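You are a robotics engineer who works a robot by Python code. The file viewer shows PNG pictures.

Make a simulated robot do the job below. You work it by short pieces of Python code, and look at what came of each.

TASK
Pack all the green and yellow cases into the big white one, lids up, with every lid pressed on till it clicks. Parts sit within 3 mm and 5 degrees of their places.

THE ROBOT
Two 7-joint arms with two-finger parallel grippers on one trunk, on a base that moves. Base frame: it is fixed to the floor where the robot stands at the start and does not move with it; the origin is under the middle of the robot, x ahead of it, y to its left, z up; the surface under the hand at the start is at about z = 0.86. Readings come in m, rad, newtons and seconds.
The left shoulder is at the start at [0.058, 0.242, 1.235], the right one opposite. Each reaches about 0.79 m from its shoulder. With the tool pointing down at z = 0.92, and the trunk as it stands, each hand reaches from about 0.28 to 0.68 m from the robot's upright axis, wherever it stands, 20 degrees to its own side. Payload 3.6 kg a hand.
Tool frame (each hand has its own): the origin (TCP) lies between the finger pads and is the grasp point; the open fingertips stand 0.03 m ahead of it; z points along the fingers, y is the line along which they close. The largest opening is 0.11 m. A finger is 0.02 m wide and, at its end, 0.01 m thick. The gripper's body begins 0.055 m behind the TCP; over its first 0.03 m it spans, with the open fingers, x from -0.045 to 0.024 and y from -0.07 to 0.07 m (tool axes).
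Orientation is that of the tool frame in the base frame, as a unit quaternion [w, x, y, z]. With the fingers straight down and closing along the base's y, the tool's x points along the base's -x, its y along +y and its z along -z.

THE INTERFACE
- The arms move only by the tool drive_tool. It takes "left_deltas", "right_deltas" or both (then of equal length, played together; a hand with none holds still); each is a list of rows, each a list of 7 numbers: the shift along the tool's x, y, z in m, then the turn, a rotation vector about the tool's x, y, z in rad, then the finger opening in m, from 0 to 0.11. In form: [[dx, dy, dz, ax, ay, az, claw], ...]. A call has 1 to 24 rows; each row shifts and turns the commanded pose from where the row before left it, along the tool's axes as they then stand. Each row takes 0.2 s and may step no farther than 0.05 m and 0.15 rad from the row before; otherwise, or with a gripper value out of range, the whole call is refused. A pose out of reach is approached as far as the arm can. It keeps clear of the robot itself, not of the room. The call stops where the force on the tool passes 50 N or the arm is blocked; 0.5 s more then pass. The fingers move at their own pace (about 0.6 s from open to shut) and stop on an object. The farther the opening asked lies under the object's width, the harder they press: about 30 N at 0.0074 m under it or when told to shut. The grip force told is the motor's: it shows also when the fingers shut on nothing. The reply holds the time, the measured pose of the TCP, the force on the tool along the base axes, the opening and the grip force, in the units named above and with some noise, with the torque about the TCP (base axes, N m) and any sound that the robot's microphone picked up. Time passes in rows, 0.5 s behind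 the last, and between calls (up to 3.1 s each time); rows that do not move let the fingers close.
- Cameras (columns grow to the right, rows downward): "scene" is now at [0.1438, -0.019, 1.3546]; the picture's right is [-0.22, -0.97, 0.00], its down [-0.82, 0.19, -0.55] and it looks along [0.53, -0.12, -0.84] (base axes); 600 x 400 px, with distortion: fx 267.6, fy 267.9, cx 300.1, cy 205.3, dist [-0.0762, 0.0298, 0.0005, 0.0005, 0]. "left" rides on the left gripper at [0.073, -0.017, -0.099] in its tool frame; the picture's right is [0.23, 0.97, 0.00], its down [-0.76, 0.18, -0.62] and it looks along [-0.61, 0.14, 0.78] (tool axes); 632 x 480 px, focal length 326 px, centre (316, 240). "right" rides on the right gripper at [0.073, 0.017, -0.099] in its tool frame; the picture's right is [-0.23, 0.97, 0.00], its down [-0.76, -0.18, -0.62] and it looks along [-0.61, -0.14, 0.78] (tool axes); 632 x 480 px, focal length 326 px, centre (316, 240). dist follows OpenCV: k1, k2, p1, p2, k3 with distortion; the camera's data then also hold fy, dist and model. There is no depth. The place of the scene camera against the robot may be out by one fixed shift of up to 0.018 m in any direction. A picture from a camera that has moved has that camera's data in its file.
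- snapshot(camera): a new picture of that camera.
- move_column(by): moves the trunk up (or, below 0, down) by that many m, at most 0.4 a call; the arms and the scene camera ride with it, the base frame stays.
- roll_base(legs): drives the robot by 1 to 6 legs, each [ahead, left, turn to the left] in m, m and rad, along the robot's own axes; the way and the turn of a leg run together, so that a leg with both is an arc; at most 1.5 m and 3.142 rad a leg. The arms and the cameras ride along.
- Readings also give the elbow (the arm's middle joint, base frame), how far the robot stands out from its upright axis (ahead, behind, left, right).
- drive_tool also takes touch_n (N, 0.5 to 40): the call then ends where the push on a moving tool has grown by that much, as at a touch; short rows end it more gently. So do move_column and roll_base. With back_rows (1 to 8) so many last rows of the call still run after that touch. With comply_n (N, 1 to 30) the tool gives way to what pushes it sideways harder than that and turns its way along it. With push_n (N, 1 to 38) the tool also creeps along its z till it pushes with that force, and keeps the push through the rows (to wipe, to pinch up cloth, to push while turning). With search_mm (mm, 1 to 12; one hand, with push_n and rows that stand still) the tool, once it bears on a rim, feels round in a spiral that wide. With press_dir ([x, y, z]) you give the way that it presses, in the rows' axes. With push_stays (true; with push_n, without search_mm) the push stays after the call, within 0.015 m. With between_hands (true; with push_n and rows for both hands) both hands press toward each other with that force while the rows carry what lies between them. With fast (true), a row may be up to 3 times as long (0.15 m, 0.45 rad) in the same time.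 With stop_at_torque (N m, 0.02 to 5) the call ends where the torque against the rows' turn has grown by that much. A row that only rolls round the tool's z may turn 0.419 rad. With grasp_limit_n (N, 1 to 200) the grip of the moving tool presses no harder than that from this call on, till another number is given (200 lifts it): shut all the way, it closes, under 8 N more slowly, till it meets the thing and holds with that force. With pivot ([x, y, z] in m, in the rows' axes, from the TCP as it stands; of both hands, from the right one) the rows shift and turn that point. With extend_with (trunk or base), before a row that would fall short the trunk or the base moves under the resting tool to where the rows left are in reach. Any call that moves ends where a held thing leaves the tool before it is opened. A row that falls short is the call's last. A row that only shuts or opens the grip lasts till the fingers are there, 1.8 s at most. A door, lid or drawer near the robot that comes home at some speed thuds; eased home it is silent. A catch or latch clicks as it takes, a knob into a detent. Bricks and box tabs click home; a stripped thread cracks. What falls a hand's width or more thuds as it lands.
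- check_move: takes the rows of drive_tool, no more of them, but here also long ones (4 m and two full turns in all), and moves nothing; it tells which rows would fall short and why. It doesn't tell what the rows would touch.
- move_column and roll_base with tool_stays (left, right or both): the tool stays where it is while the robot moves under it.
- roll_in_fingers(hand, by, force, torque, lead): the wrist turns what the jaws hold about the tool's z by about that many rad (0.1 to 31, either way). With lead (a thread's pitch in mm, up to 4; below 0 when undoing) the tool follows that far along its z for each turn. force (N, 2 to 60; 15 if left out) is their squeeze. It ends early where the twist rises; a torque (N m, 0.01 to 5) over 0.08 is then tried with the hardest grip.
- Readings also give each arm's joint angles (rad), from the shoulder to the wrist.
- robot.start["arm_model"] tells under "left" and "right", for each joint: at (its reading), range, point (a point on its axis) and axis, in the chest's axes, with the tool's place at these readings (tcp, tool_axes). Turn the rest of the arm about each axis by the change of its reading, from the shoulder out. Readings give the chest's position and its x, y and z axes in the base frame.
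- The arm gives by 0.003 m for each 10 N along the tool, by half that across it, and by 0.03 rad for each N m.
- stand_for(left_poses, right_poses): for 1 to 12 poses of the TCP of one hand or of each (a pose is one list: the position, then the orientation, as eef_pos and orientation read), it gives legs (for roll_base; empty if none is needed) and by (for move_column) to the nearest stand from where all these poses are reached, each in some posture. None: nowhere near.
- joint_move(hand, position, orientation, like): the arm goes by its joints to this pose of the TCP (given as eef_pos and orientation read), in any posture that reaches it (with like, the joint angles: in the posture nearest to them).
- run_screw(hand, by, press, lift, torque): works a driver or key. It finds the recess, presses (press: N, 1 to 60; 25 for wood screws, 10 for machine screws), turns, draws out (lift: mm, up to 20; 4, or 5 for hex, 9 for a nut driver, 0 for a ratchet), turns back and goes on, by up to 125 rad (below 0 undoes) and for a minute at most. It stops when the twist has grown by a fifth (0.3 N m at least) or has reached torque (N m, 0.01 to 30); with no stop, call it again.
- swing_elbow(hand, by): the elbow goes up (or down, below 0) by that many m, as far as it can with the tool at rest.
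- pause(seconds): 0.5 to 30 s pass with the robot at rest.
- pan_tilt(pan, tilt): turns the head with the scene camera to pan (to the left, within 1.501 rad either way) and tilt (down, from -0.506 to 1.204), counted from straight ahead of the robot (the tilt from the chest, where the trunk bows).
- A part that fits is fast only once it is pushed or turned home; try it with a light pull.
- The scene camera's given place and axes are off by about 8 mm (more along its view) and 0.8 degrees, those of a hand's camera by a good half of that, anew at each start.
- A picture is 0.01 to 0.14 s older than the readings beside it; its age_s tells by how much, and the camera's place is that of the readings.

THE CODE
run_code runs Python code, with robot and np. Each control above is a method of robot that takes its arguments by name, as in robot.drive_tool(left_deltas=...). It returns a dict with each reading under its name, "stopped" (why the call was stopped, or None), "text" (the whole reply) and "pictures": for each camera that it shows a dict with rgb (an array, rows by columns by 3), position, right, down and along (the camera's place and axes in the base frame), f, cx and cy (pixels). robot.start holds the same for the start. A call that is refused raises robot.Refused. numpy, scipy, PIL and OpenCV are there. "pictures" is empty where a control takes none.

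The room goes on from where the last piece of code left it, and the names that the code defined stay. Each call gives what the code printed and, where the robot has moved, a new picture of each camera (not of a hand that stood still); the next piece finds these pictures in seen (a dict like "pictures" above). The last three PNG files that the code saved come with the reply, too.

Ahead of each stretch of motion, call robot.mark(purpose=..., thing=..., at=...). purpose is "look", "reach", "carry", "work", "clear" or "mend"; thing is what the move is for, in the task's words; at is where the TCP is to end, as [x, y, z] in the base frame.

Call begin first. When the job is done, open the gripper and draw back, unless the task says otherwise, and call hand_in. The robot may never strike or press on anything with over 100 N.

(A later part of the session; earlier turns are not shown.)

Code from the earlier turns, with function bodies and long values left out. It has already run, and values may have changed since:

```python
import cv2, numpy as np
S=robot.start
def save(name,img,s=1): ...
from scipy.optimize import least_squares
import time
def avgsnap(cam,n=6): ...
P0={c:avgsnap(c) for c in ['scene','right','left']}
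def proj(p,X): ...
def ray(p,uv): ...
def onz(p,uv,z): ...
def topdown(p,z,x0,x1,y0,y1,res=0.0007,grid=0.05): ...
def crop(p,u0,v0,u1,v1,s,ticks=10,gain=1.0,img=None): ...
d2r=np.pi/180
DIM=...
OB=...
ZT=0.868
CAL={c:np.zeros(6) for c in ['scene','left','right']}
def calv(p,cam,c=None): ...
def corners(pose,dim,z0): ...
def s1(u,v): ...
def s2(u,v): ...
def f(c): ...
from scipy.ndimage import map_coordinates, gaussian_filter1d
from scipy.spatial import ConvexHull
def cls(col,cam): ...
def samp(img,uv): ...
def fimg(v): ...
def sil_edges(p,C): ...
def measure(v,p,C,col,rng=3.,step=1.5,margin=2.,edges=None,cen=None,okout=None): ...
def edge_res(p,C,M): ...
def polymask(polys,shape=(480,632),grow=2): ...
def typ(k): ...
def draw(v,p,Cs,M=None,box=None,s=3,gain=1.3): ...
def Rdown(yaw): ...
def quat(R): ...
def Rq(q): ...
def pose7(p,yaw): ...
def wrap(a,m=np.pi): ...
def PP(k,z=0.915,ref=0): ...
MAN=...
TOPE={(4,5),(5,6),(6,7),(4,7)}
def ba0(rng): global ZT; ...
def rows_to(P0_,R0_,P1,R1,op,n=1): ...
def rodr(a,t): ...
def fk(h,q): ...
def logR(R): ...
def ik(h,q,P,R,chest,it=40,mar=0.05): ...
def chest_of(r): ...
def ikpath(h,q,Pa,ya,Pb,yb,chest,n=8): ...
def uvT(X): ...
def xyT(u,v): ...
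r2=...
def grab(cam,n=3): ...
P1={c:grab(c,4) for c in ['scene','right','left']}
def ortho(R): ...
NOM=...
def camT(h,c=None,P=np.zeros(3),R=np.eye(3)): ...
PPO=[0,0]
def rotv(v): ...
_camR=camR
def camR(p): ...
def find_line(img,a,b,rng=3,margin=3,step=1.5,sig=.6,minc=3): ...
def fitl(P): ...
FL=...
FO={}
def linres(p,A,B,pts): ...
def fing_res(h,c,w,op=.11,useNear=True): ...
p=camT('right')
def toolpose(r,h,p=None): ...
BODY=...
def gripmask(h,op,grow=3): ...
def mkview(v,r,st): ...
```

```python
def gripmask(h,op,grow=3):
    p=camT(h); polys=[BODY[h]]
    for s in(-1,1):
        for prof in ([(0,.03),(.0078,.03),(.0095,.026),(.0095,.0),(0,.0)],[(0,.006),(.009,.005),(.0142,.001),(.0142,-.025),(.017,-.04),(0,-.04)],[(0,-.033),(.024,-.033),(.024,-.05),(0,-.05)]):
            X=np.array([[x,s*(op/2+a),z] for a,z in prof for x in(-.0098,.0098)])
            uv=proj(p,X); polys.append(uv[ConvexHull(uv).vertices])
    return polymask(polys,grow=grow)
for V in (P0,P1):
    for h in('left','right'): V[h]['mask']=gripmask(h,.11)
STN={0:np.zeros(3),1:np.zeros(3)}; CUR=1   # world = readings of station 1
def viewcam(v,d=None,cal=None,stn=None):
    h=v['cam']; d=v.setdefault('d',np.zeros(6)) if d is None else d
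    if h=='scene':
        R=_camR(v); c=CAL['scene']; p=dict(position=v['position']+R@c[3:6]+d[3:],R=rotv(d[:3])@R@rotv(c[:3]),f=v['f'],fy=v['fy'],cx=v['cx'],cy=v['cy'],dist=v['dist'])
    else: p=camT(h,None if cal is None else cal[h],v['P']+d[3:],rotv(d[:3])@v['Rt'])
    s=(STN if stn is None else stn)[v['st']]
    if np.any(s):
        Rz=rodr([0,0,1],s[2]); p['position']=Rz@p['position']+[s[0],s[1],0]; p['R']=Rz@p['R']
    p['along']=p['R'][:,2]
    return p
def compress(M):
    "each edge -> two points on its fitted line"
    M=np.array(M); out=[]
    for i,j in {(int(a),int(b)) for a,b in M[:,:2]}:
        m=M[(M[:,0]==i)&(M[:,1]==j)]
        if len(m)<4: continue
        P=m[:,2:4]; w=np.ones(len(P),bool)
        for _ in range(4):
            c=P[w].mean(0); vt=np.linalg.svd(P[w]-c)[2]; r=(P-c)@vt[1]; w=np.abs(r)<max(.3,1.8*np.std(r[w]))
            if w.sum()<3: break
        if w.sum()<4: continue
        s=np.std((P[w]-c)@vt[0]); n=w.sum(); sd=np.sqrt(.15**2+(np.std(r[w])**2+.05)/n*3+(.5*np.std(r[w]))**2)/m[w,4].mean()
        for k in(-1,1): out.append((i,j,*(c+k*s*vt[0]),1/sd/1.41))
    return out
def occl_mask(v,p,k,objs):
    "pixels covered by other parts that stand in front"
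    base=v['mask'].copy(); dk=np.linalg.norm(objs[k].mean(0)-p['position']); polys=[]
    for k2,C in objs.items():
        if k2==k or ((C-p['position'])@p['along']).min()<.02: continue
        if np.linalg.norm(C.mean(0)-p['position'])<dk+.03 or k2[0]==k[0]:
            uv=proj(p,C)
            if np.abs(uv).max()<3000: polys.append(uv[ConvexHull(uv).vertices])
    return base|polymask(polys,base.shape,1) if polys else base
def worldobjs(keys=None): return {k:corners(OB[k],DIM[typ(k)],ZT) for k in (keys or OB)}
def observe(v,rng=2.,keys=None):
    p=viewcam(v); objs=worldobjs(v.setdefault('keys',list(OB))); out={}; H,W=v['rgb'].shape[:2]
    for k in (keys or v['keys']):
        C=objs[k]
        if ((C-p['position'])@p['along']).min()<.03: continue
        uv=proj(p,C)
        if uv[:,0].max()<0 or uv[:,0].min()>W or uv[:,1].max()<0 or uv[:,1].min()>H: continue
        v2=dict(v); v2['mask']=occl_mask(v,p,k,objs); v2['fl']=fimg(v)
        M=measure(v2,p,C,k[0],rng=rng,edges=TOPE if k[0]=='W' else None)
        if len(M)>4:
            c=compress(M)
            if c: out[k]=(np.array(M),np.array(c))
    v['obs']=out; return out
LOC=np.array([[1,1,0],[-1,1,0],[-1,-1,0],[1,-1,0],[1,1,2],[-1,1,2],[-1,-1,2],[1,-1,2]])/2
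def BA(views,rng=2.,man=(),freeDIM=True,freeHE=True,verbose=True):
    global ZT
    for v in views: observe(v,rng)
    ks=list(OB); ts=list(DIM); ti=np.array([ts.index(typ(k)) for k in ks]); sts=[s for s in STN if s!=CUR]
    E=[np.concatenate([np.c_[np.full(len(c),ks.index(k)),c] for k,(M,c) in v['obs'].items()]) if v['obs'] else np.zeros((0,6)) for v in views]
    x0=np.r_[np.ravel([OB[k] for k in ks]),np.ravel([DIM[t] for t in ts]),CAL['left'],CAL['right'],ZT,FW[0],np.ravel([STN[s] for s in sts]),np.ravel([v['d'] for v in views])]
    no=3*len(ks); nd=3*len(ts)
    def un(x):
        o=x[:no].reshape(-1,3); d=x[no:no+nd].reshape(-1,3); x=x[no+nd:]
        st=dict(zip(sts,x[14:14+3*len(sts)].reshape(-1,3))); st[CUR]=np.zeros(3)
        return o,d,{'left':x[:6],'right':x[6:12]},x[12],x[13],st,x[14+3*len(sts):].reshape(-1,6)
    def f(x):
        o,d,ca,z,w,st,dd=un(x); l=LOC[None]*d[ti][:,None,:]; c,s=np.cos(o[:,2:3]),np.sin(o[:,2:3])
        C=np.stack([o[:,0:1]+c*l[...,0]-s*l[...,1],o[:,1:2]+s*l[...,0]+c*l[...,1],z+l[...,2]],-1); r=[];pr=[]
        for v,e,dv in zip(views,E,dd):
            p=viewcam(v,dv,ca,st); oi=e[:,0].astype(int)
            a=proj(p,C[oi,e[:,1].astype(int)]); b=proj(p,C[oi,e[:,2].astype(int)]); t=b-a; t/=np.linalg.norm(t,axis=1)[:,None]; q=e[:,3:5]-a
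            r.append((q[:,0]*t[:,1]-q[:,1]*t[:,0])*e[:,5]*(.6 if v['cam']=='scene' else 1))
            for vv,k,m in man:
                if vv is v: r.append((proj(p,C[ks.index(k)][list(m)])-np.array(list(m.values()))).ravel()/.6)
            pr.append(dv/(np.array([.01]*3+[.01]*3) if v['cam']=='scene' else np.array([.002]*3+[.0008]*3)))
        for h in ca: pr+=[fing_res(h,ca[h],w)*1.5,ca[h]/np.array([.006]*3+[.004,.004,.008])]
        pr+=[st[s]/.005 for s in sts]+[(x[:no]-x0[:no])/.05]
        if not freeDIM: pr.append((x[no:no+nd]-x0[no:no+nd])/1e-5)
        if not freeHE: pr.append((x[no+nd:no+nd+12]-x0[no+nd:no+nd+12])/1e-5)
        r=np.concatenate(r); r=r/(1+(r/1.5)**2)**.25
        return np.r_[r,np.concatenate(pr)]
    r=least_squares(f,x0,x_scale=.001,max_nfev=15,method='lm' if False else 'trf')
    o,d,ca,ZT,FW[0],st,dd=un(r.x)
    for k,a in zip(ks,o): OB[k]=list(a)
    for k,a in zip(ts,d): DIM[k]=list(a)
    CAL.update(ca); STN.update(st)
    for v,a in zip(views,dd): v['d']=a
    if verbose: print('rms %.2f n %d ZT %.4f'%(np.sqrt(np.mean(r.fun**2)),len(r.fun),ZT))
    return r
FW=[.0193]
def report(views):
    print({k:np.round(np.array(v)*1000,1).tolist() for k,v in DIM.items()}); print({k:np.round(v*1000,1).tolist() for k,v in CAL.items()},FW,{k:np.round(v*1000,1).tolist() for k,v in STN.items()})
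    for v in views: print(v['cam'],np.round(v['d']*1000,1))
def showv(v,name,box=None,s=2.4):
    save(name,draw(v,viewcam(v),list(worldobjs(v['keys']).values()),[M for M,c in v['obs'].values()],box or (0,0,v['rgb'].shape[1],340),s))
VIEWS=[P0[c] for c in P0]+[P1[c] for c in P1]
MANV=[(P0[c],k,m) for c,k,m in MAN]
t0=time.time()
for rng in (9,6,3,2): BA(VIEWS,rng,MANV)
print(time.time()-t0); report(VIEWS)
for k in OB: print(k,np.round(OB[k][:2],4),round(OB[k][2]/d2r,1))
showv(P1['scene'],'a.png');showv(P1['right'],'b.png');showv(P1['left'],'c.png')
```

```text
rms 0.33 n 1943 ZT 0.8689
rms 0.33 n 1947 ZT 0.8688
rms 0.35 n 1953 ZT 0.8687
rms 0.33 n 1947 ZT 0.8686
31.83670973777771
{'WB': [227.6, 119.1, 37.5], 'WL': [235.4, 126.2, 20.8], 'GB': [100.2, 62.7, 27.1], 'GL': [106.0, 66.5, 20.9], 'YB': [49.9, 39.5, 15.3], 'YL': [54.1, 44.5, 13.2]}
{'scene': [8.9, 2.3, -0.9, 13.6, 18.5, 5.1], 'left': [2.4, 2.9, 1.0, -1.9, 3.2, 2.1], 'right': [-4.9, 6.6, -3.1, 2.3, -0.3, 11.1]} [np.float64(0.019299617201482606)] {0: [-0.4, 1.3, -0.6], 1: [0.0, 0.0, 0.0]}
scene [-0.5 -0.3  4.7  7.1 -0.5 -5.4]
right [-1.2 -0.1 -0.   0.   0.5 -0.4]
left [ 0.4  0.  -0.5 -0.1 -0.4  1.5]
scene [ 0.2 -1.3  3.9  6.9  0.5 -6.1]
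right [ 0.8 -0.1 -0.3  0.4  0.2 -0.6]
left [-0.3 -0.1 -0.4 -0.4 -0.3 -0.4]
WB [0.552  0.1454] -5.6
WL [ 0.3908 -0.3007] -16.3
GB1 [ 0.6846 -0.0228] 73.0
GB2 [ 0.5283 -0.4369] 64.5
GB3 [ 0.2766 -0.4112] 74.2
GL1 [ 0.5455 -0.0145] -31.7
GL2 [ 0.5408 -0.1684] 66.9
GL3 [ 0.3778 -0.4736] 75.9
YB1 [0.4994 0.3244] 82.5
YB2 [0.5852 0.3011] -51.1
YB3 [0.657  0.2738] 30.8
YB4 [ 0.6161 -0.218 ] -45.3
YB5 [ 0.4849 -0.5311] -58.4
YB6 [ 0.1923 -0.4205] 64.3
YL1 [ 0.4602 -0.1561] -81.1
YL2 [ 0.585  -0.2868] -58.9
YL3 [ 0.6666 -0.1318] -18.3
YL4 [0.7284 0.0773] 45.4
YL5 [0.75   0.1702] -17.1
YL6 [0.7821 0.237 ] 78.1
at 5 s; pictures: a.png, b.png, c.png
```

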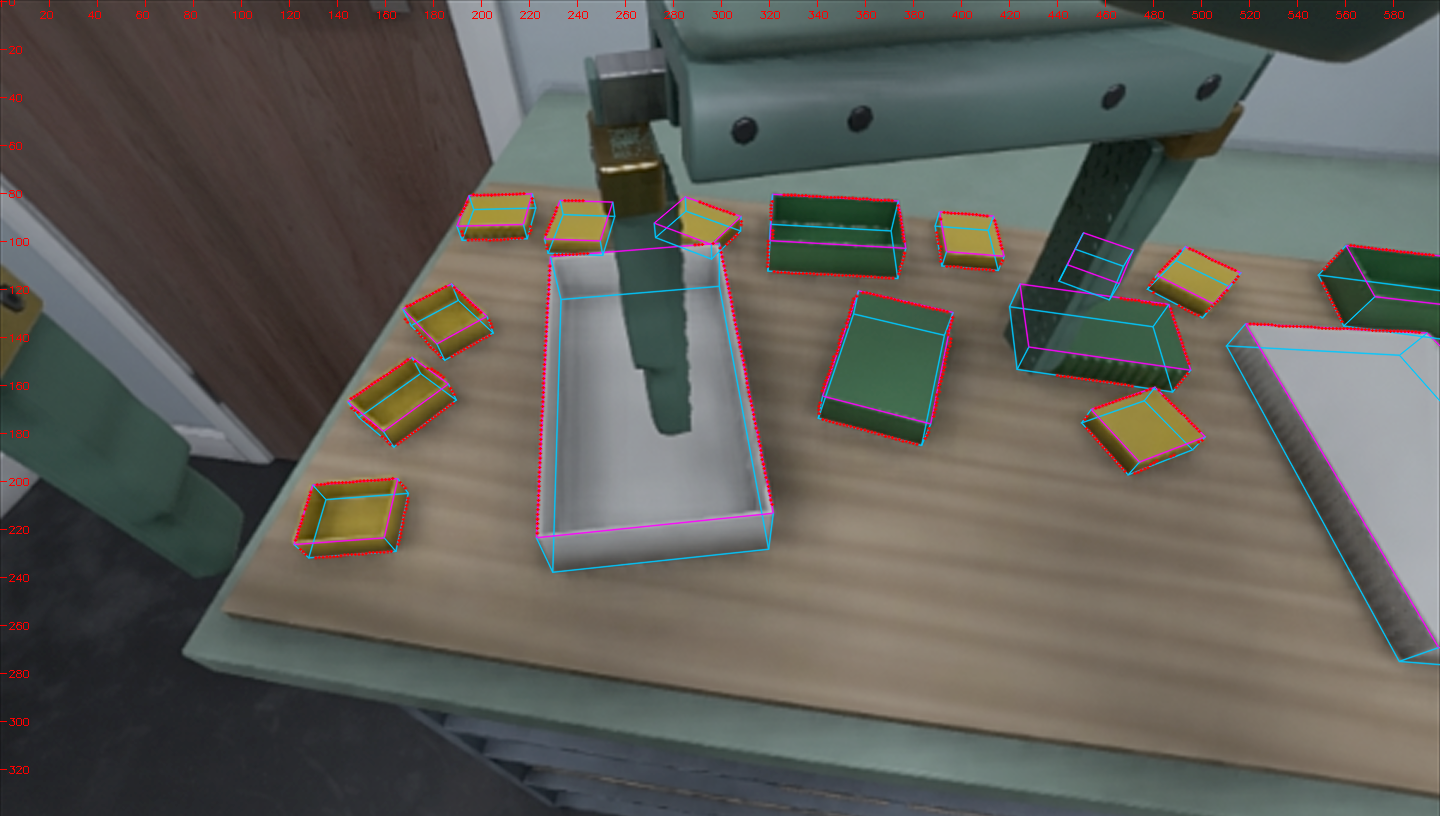

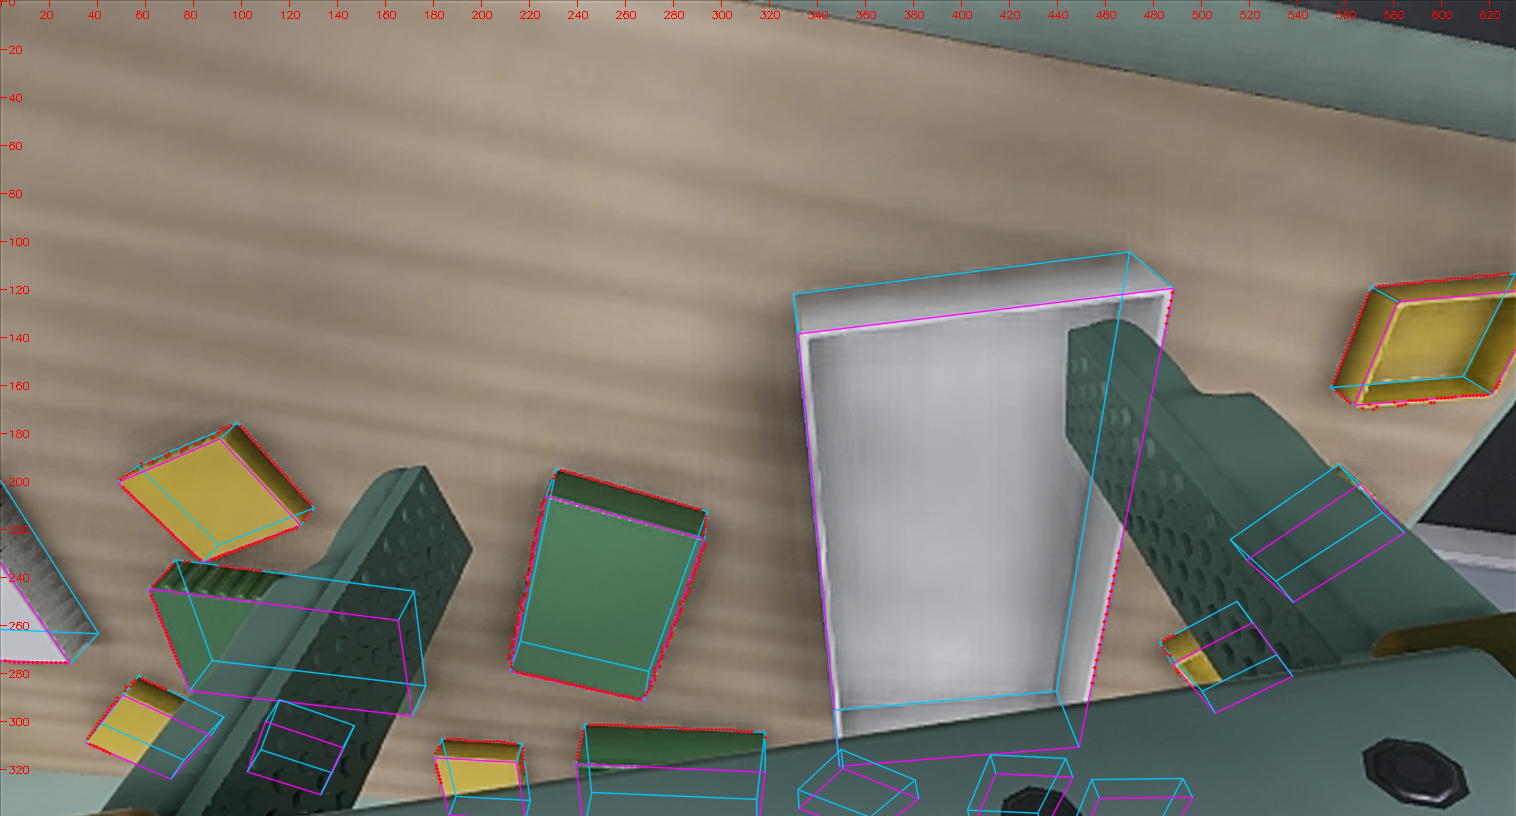

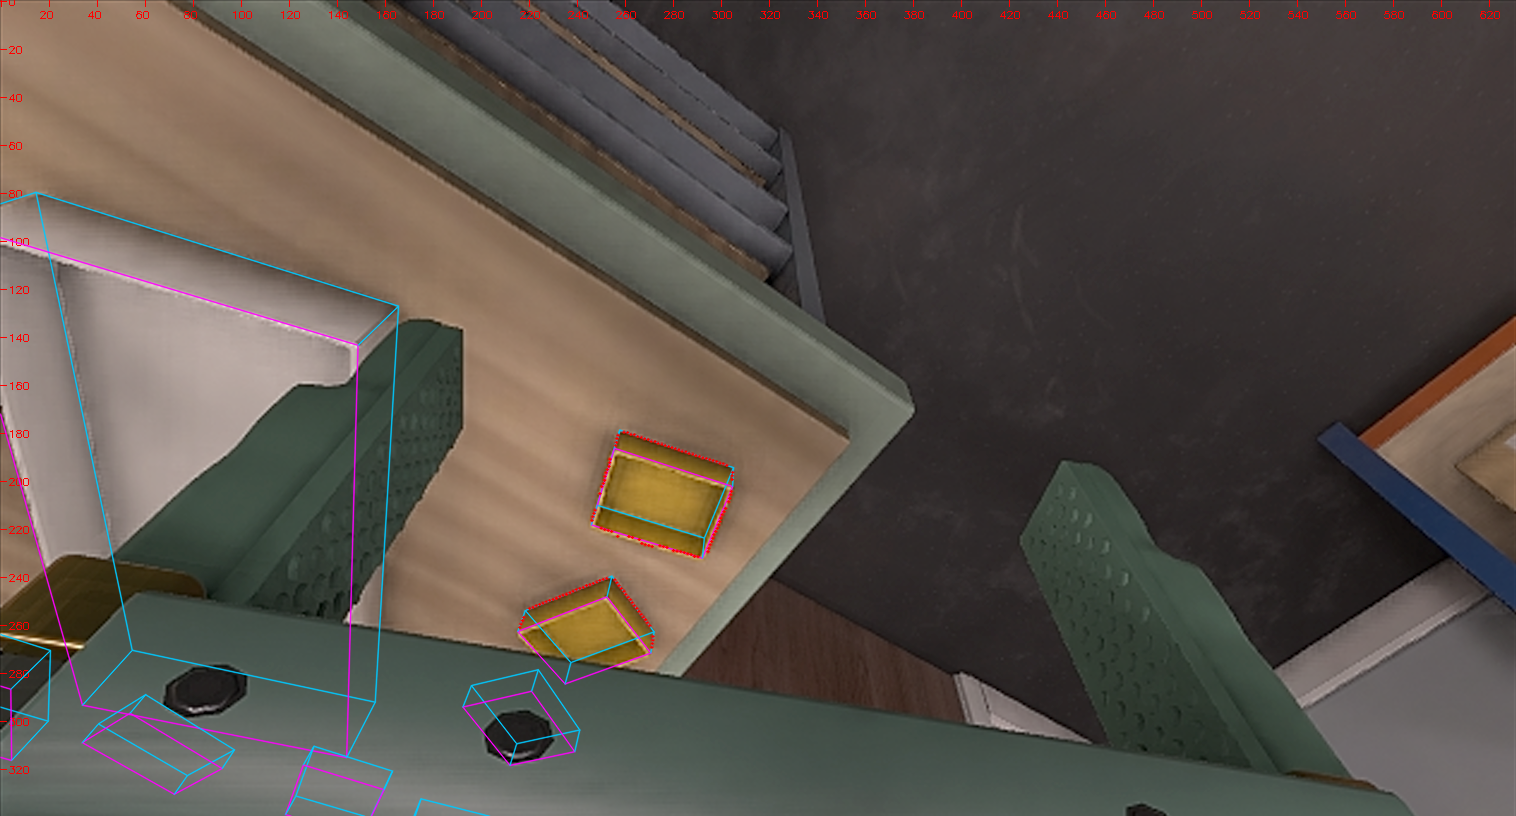

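```python
LAST=[r2]; ch=chest_of(r2)
def slotW(i,pitch=.0725):
    x,y,a=OB['WB']; return [x+i*pitch*np.cos(a),y+i*pitch*np.sin(a),a+np.pi/2]
def ikshow(h,name,xy,yaws,z=.91):
    r=LAST[0]; R=Rq(r[h+'_orientation']); y0=YAW[h]
    for y in yaws:
        q,e,el,w=ikpath(h,r[h+'_joint angles'],r[h+'_eef_pos'],y0,[xy[0],xy[1],z],y,chest_of(r))
        print(name,round(y/d2r),np.round(q,2),round(e,4),np.round(el,2))
YAW={'left':0.,'right':0.}
for k in ['YL1','YL2','YL3','YL4','YB1','YB4','YB5','YB6','GL2','GL3','GB2','GB3']:
    a=wrap(OB[k][2]+np.pi/2)-np.pi/2; ikshow('right',k,OB[k],[a,a-np.pi])
for k in ['GB2','GB3']:
    a=wrap(OB[k][2]+np.pi)-np.pi/2; ikshow('right',k+'y',OB[k],[a,a-np.pi])
for i in(-1,0,1):
    s=slotW(i); a=s[2]-np.pi; ikshow('right','W%d'%i,s,[a])
```

```text
YL1 -81 [ 1.96  1.43 -1.66  2.29 -2.16  1.94 -1.49] 0.0 [ 0.25 -0.36  1.09]
YL1 -261 [ 1.67  1.42 -1.35  2.29 -2.21  2.01  1.62] 0.0 [ 0.25 -0.36  1.08]
YL2 -59 [ 2.02  1.26 -1.78  1.55 -2.11  1.89 -2.43] 0.0001 [ 0.3  -0.34  1.1 ]
YL2 -239 [ 1.79  1.26 -1.48  1.55 -2.24  1.99  0.66] 0.0 [ 0.3  -0.34  1.08]
YL3 -18 [ 1.98  0.83 -1.78  1.41 -2.02  1.82 -2.82] 0.0001 [ 0.41 -0.26  1.12]
YL3 -198 [ 1.78  0.83 -1.46  1.41 -2.28  2.02  0.22] 0.0001 [ 0.41 -0.26  1.08]
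YL4 -135 [ 1.85  0.2  -1.58  0.91 -2.17  1.94 -0.72] 0.0 [ 0.49 -0.09  1.09]
YL4 -315 [ 1.67  0.17 -1.15  0.91 -2.73  2.23  2.23] 0.0 [ 0.49 -0.08  1.05]
YB1 -97 [ 1.87 -0.19 -1.57  1.41 -2.14  1.91 -0.45] 0.0 [0.48 0.04 1.1 ]
YB1 -277 [ 1.61 -0.23 -1.3   1.41 -2.71  2.34  2.4 ] 0.0 [0.47 0.05 1.03]
YB4 -45 [ 2.    1.1  -1.77  1.56 -2.08  1.86 -2.49] 0.0001 [ 0.34 -0.32  1.11]
YB4 -225 [ 1.76  1.1  -1.44  1.56 -2.27  2.02  0.57] 0.0002 [ 0.34 -0.32  1.08]
YB5 -58 [-0.07  1.82 -0.02  1.06 -1.71  1.56 -2.95] 0.0505 [ 0.24 -0.34  1.18]
YB5 -238 [ 2.1   1.41 -1.88  0.87 -2.14  1.92 -0.15] 0.0001 [ 0.25 -0.36  1.1 ]
YB6 -116 [ 2.13  2.48 -1.54  2.02 -2.61  2.4  -2.51] 0.0 [-0.04 -0.27  1.02]
YB6 -296 [ 2.24  2.47 -1.54  2.02 -2.81  2.59  0.47] 0.0 [-0.03 -0.27  0.99]
GL2 -113 [ 1.91  1.24 -1.63  1.97 -2.16  1.93 -1.07] 0.0 [ 0.31 -0.34  1.09]
GL2 -293 [ 1.59  1.23 -1.24  1.97 -2.32  2.1   1.98] 0.0 [ 0.31 -0.34  1.06]
GL3 -104 [ 2.28  1.89 -1.81  1.57 -2.49  2.21 -2.43] 0.0 [ 0.12 -0.36  1.05]
GL3 -284 [ 2.43  1.9  -1.89  1.57 -2.6   2.29  0.65] 0.0 [ 0.12 -0.36  1.03]
GB2 -116 [ 2.07  1.43 -1.82  1.25 -2.16  1.93 -1.93] 0.0 [ 0.25 -0.36  1.1 ]
GB2 -296 [ 1.92  1.43 -1.63  1.25 -2.21  1.96  1.2 ] 0.0 [ 0.25 -0.36  1.09]
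GB3 -106 [ 2.22  2.25 -1.65  2.   -2.62  2.41 -2.47] 0.0 [ 0.02 -0.31  1.02]
GB3 -286 [ 2.35  2.26 -1.69  2.   -2.81  2.59  0.52] 0.0 [ 0.03 -0.31  0.99]
GB2y -26 [ 2.61  1.41 -2.52  1.53 -2.06  1.61 -2.95] 0.0798 [ 0.24 -0.36  1.12]
GB2y -206 [ 2.    1.43 -1.73  1.25 -2.18  1.94 -0.37] 0.0 [ 0.25 -0.36  1.09]
GB3y -16 [ 0.78  2.33 -1.15  2.18 -1.8   0.92 -2.95] 0.098 [ 0.14 -0.27  1.3 ]
GB3y -196 [ 2.3   2.26 -1.67  2.   -2.74  2.52 -0.99] 0.0 [ 0.02 -0.31  1.  ]
W-1 -96 [ 1.84  0.37 -1.54  2.04 -2.17  1.95 -0.43] 0.0 [ 0.48 -0.14  1.09]
W0 -96 [ 1.86  0.36 -1.56  1.78 -2.16  1.93 -0.68] 0.0 [ 0.48 -0.14  1.1 ]
W1 -96 [ 1.87  0.3  -1.59  1.47 -2.14  1.91 -0.92] 0.0 [ 0.48 -0.12  1.1 ]
at 5 s; pictures: none, as the robot has not moved
```

```python
EST={h:(P1[h]['P']+P1[h]['d'][3:],rotv(P1[h]['d'][:3])@P1[h]['Rt']) for h in('left','right')}
OPEN={'left':.11,'right':.11}
LOG=[]
def yawof(R,near):
    a=np.arctan2(-R[1,0],-R[0,0]); return near+wrap(a-near,2*np.pi)
def smoothpath(W,rad=.05):
    W=[np.array(w,float) for w in W]; pts=[W[0]]
    for i in range(1,len(W)-1):
        a,b,c=W[i-1],W[i],W[i+1]; la,lc=np.linalg.norm(a-b),np.linalg.norm(c-b)
        ra=min(rad,la*(.8 if i==1 else .5)); rc=min(rad,lc*(.8 if i==len(W)-2 else .5))
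        p0=b+(a-b)/la*ra; p1=b+(c-b)/lc*rc
        pts+=list(np.linspace(pts[-1],p0,20)[1:])
        t=np.linspace(0,1,20)[1:,None]; pts+=list((1-t)**2*p0+2*t*(1-t)*b+t**2*p1)
    pts+=list(np.linspace(pts[-1],W[-1],30)[1:]); pts=np.array(pts)
    s=np.r_[0,np.cumsum(np.linalg.norm(np.diff(pts,axis=0),axis=1))]+np.arange(len(pts))*1e-9
    ss=np.linspace(0,s[-1],400); return np.stack([np.interp(ss,s,pts[:,k]) for k in range(3)],1),ss
def plan(h,W,yaw=None,op=None,vmax=.045,wmax=.14,s0=0.,s1=0.,ramp=1.5,rad=.05,opspan=(0,.7),Rend=None,n=None,start=None):
    """poses along a rounded path; the turn runs from s0 m after the start to s1 m before the end"""
    P0_,R0_=start or EST[h]; y0=yawof(R0_,YAW[h]); yaw=y0 if yaw is None else yaw
    pts,ss=smoothpath([P0_]+list(W),rad); L=ss[-1]
    fr=np.clip((ss-s0)/max(L-s0-s1,1e-9),0,1); fr=gaussian_filter1d(fr,12,mode='nearest'); fr=(fr-fr[0])/(fr[-1]-fr[0])
    eff=np.r_[0,np.cumsum(np.maximum(np.diff(ss)/vmax,np.abs(np.diff(fr)*(yaw-y0))/wmax))]
    T=eff[-1]; n=n or max(1,int(np.ceil(T+min(ramp,T))));  rp=min(max(n-T,1e-3),n/2)
    tt=np.linspace(0,n,400); vel=np.minimum(1,np.minimum(tt,n-tt)/rp); e=np.r_[0,np.cumsum((vel[1:]+vel[:-1])/2)]; e*=T/e[-1]
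    idx=np.interp(np.interp(np.arange(1,n+1),tt,e),eff,np.arange(400))
    tilt0=logR(R0_@Rdown(y0).T); tilt1=np.zeros(3) if Rend is None else logR(Rend@Rdown(yaw).T)
    op0=OPEN[h]; op=op0 if op is None else op; out=[]
    for k,i in enumerate(idx):
        f=np.interp(i,np.arange(400),fr); P=np.array([np.interp(i,np.arange(400),pts[:,j]) for j in range(3)])
        g=np.clip(((k+1)/n-opspan[0])/(opspan[1]-opspan[0]),0,1)
        out.append((P,rotv(tilt0*(1-f)+tilt1*f)@Rdown(y0+(yaw-y0)*f),op0+(op-op0)*g))
    return out,yaw
def torows(start,poses):
    P,R=start; rows=[]
    for Pn,Rn,o in poses:
        rows.append([float(x) for x in list(R.T@(Pn-P))+list(logR(R.T@Rn))+[o]]); P,R=Pn,Rn
    return rows
def brief(r,hs):
    s='t %.1f stopped=%s'%(r['t'],r['stopped'])
    for h in hs: s+='\n %s P%s F%s T%s op %.4f gf %.1f q%s'%(h,r[h+'_eef_pos'],r[h+'_contact_force'],r[h+'_wrist_torque'],r[h+'_opening'],r[h+'_finger_force'],np.round(r[h+'_joint angles'],2).tolist())
    known=set(S)|{'stopped'}
    for l in r['text'].split('\n'):
        if l.split(':')[0] not in known: s+='\n  >> '+l
    print(s)
def after(r,hs):
    LAST[0]=r; LOG.append(r)
    for h in hs:
        EST[h]=toolpose(r,h,r['pictures'].get(h)); YAW[h]=yawof(EST[h][1],YAW[h])
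def drive(h,rows,yaw=None,check=False,**kw):
    if check:
        c=robot.check_move(**{h+'_deltas':rows})
        if 'every row' not in c['text']: print('CHECK',c['text']); raise RuntimeError('not in reach')
    r=robot.drive_tool(**{h+'_deltas':rows},**kw); OPEN[h]=rows[-1][6]
    if yaw is not None and not r['stopped']: YAW[h]=yaw
    after(r,[h]); brief(r,[h]); return r
def go(h,W,yaw=None,op=None,check=True,dkw={},**kw):
    poses,yaw=plan(h,W,yaw,op,**kw); rows=torows(EST[h],poses); print(len(rows),'rows')
    r=drive(h,rows,yaw,check,**dkw); print('  err mm',np.round((EST[h][0]-poses[-1][0])*1000,1),'mrad',np.round(logR(EST[h][1]@poses[-1][1].T)*1000,1)); return r
def look(h,n=3):
    v=mkview(grab(h,n),LAST[0],CUR); v['keys']=list(OB); return v
k='YL1'; tgt=[OB[k][0],OB[k][1],.945]
robot.mark(purpose='reach',thing='yellow lid',at=[OB[k][0],OB[k][1],.906])
r=go('right',[[tgt[0]-.005,tgt[1]+.02,1.02],tgt],OB[k][2],.062,rad=.1,s1=.01)
v=look('right'); VIEWS.append(v)
for rng in (5,2): BA(VIEWS,rng,MANV)
report(VIEWS); showv(v,'a.png'); print(OB[k])
```

```text
12 rows
t 7.7 stopped=None
 right P[0.4603, -0.1562, 0.9443] F[0.1, 0.1, 0.0] T[0.0, -0.01, 0.01] op 0.0620 gf 0.1 q[2.06, 1.42, -1.63, 2.27, -2.13, 2.06, -1.56]
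  >> right joints allow a turn about the tool's z of: [4.538, -1.396]
  err mm [ 0.1 -0.1 -0.7] mrad [5.4 3.3 2.8]
rms 0.39 n 1985 ZT 0.8699
rms 0.38 n 1987 ZT 0.8698
{'WB': [226.9, 118.7, 37.4], 'WL': [234.0, 125.4, 21.7], 'GB': [99.8, 62.2, 27.1], 'GL': [105.5, 65.8, 21.0], 'YB': [49.9, 39.8, 15.1], 'YL': [53.4, 44.4, 13.4]}
{'scene': [8.9, 2.3, -0.9, 13.6, 18.5, 5.1], 'left': [3.0, 3.2, 1.0, -2.0, 3.3, 2.1], 'right': [-3.5, 6.4, -3.2, 2.3, -0.2, 11.1]} [np.float64(0.019282999227159592)] {0: [0.0, 1.1, 0.6], 1: [0.0, 0.0, 0.0]}
scene [-0.3  0.3  4.3  7.6 -0.1 -5.4]
right [-0.7 -0.9  0.2  0.1  0.7 -0.5]
left [ 0.7  0.2 -0.5 -0.1 -0.7  1.7]
scene [ 0.7 -0.3  5.1  7.1  0.1 -5.3]
right [ 1.  -0.4  0.8  0.5  0.3  0. ]
left [-0.6 -0.1 -0.3 -0.5 -0.6 -0.1]
right [ 1.6  0.1 -1.6 -0.   0.3 -1.1]
[np.float64(0.4599409029373856), np.float64(-0.15529297953630486), np.float64(-1.4183243285503648)]
at 8 s; pictures: scene, right, a.png
```

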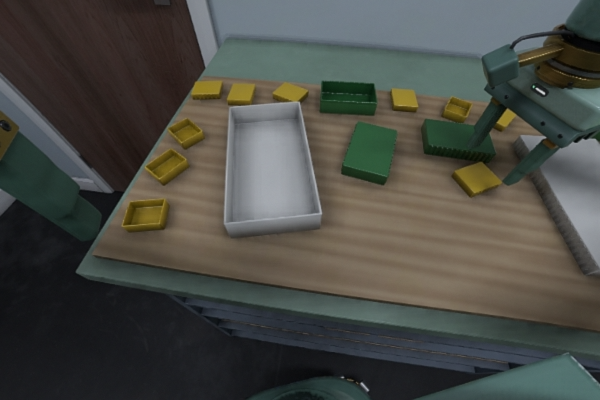

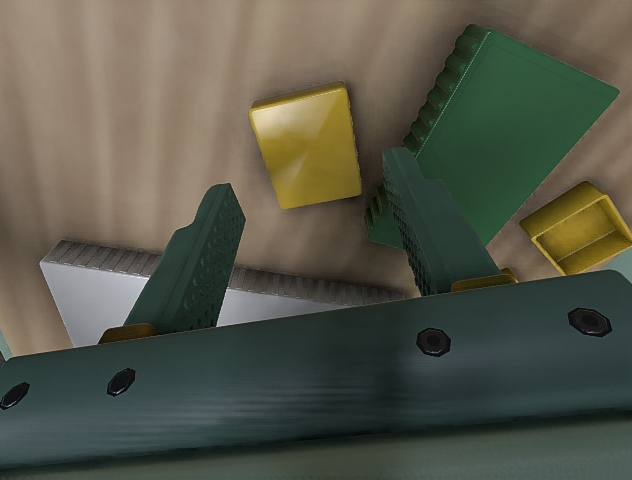

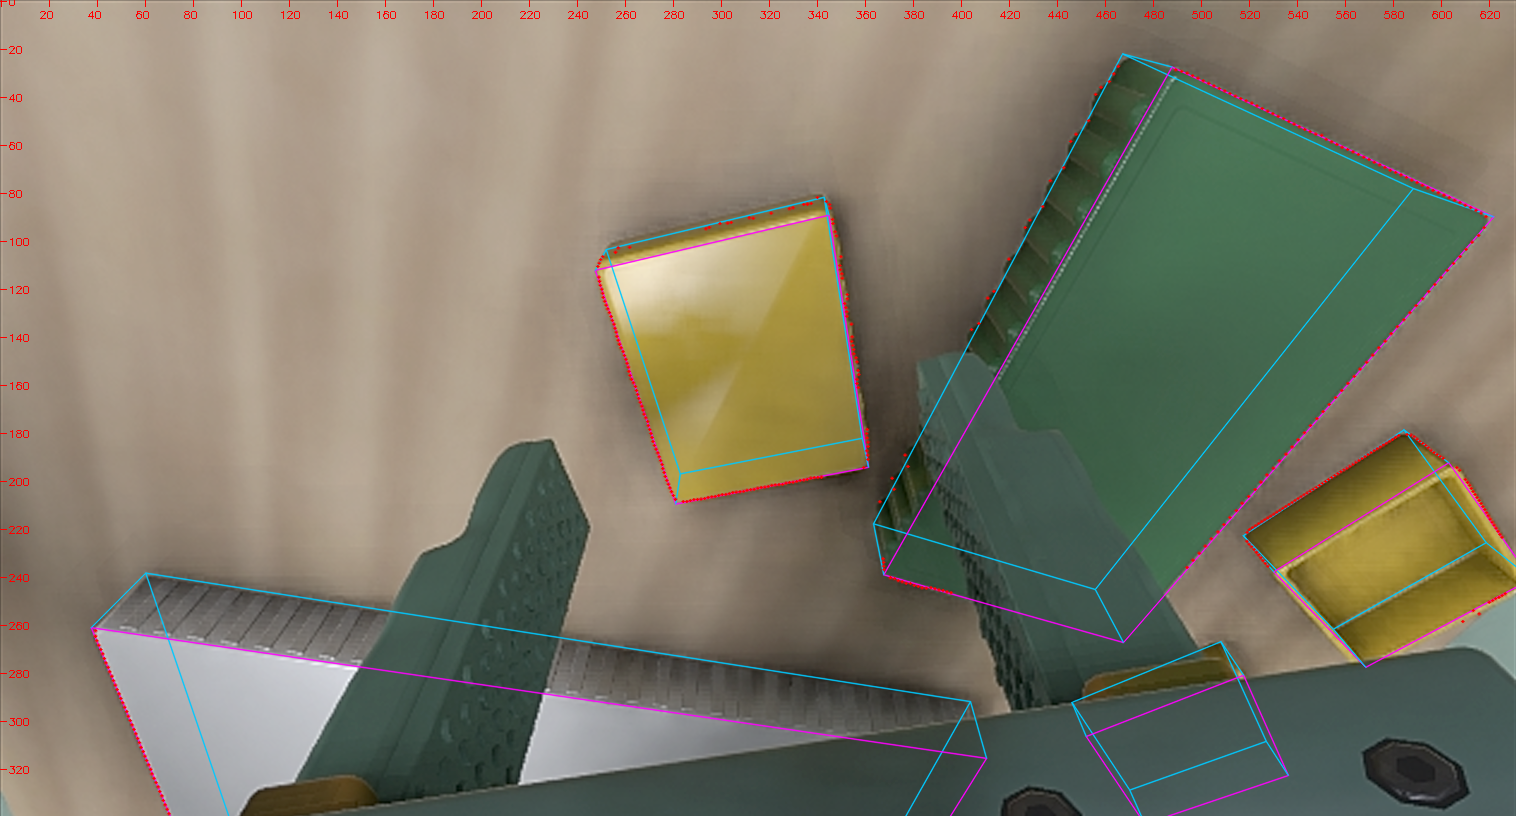

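```python
save('a.png',crop(v,235,70,385,220,7,gain=1.3))
save('b.png',crop(v,505,165,632,290,8,gain=1.3))
save('c.png',crop(v,390,10,632,170,5,gain=1.6))
```

```text
at 8 s; pictures: a.png, b.png, c.png
```

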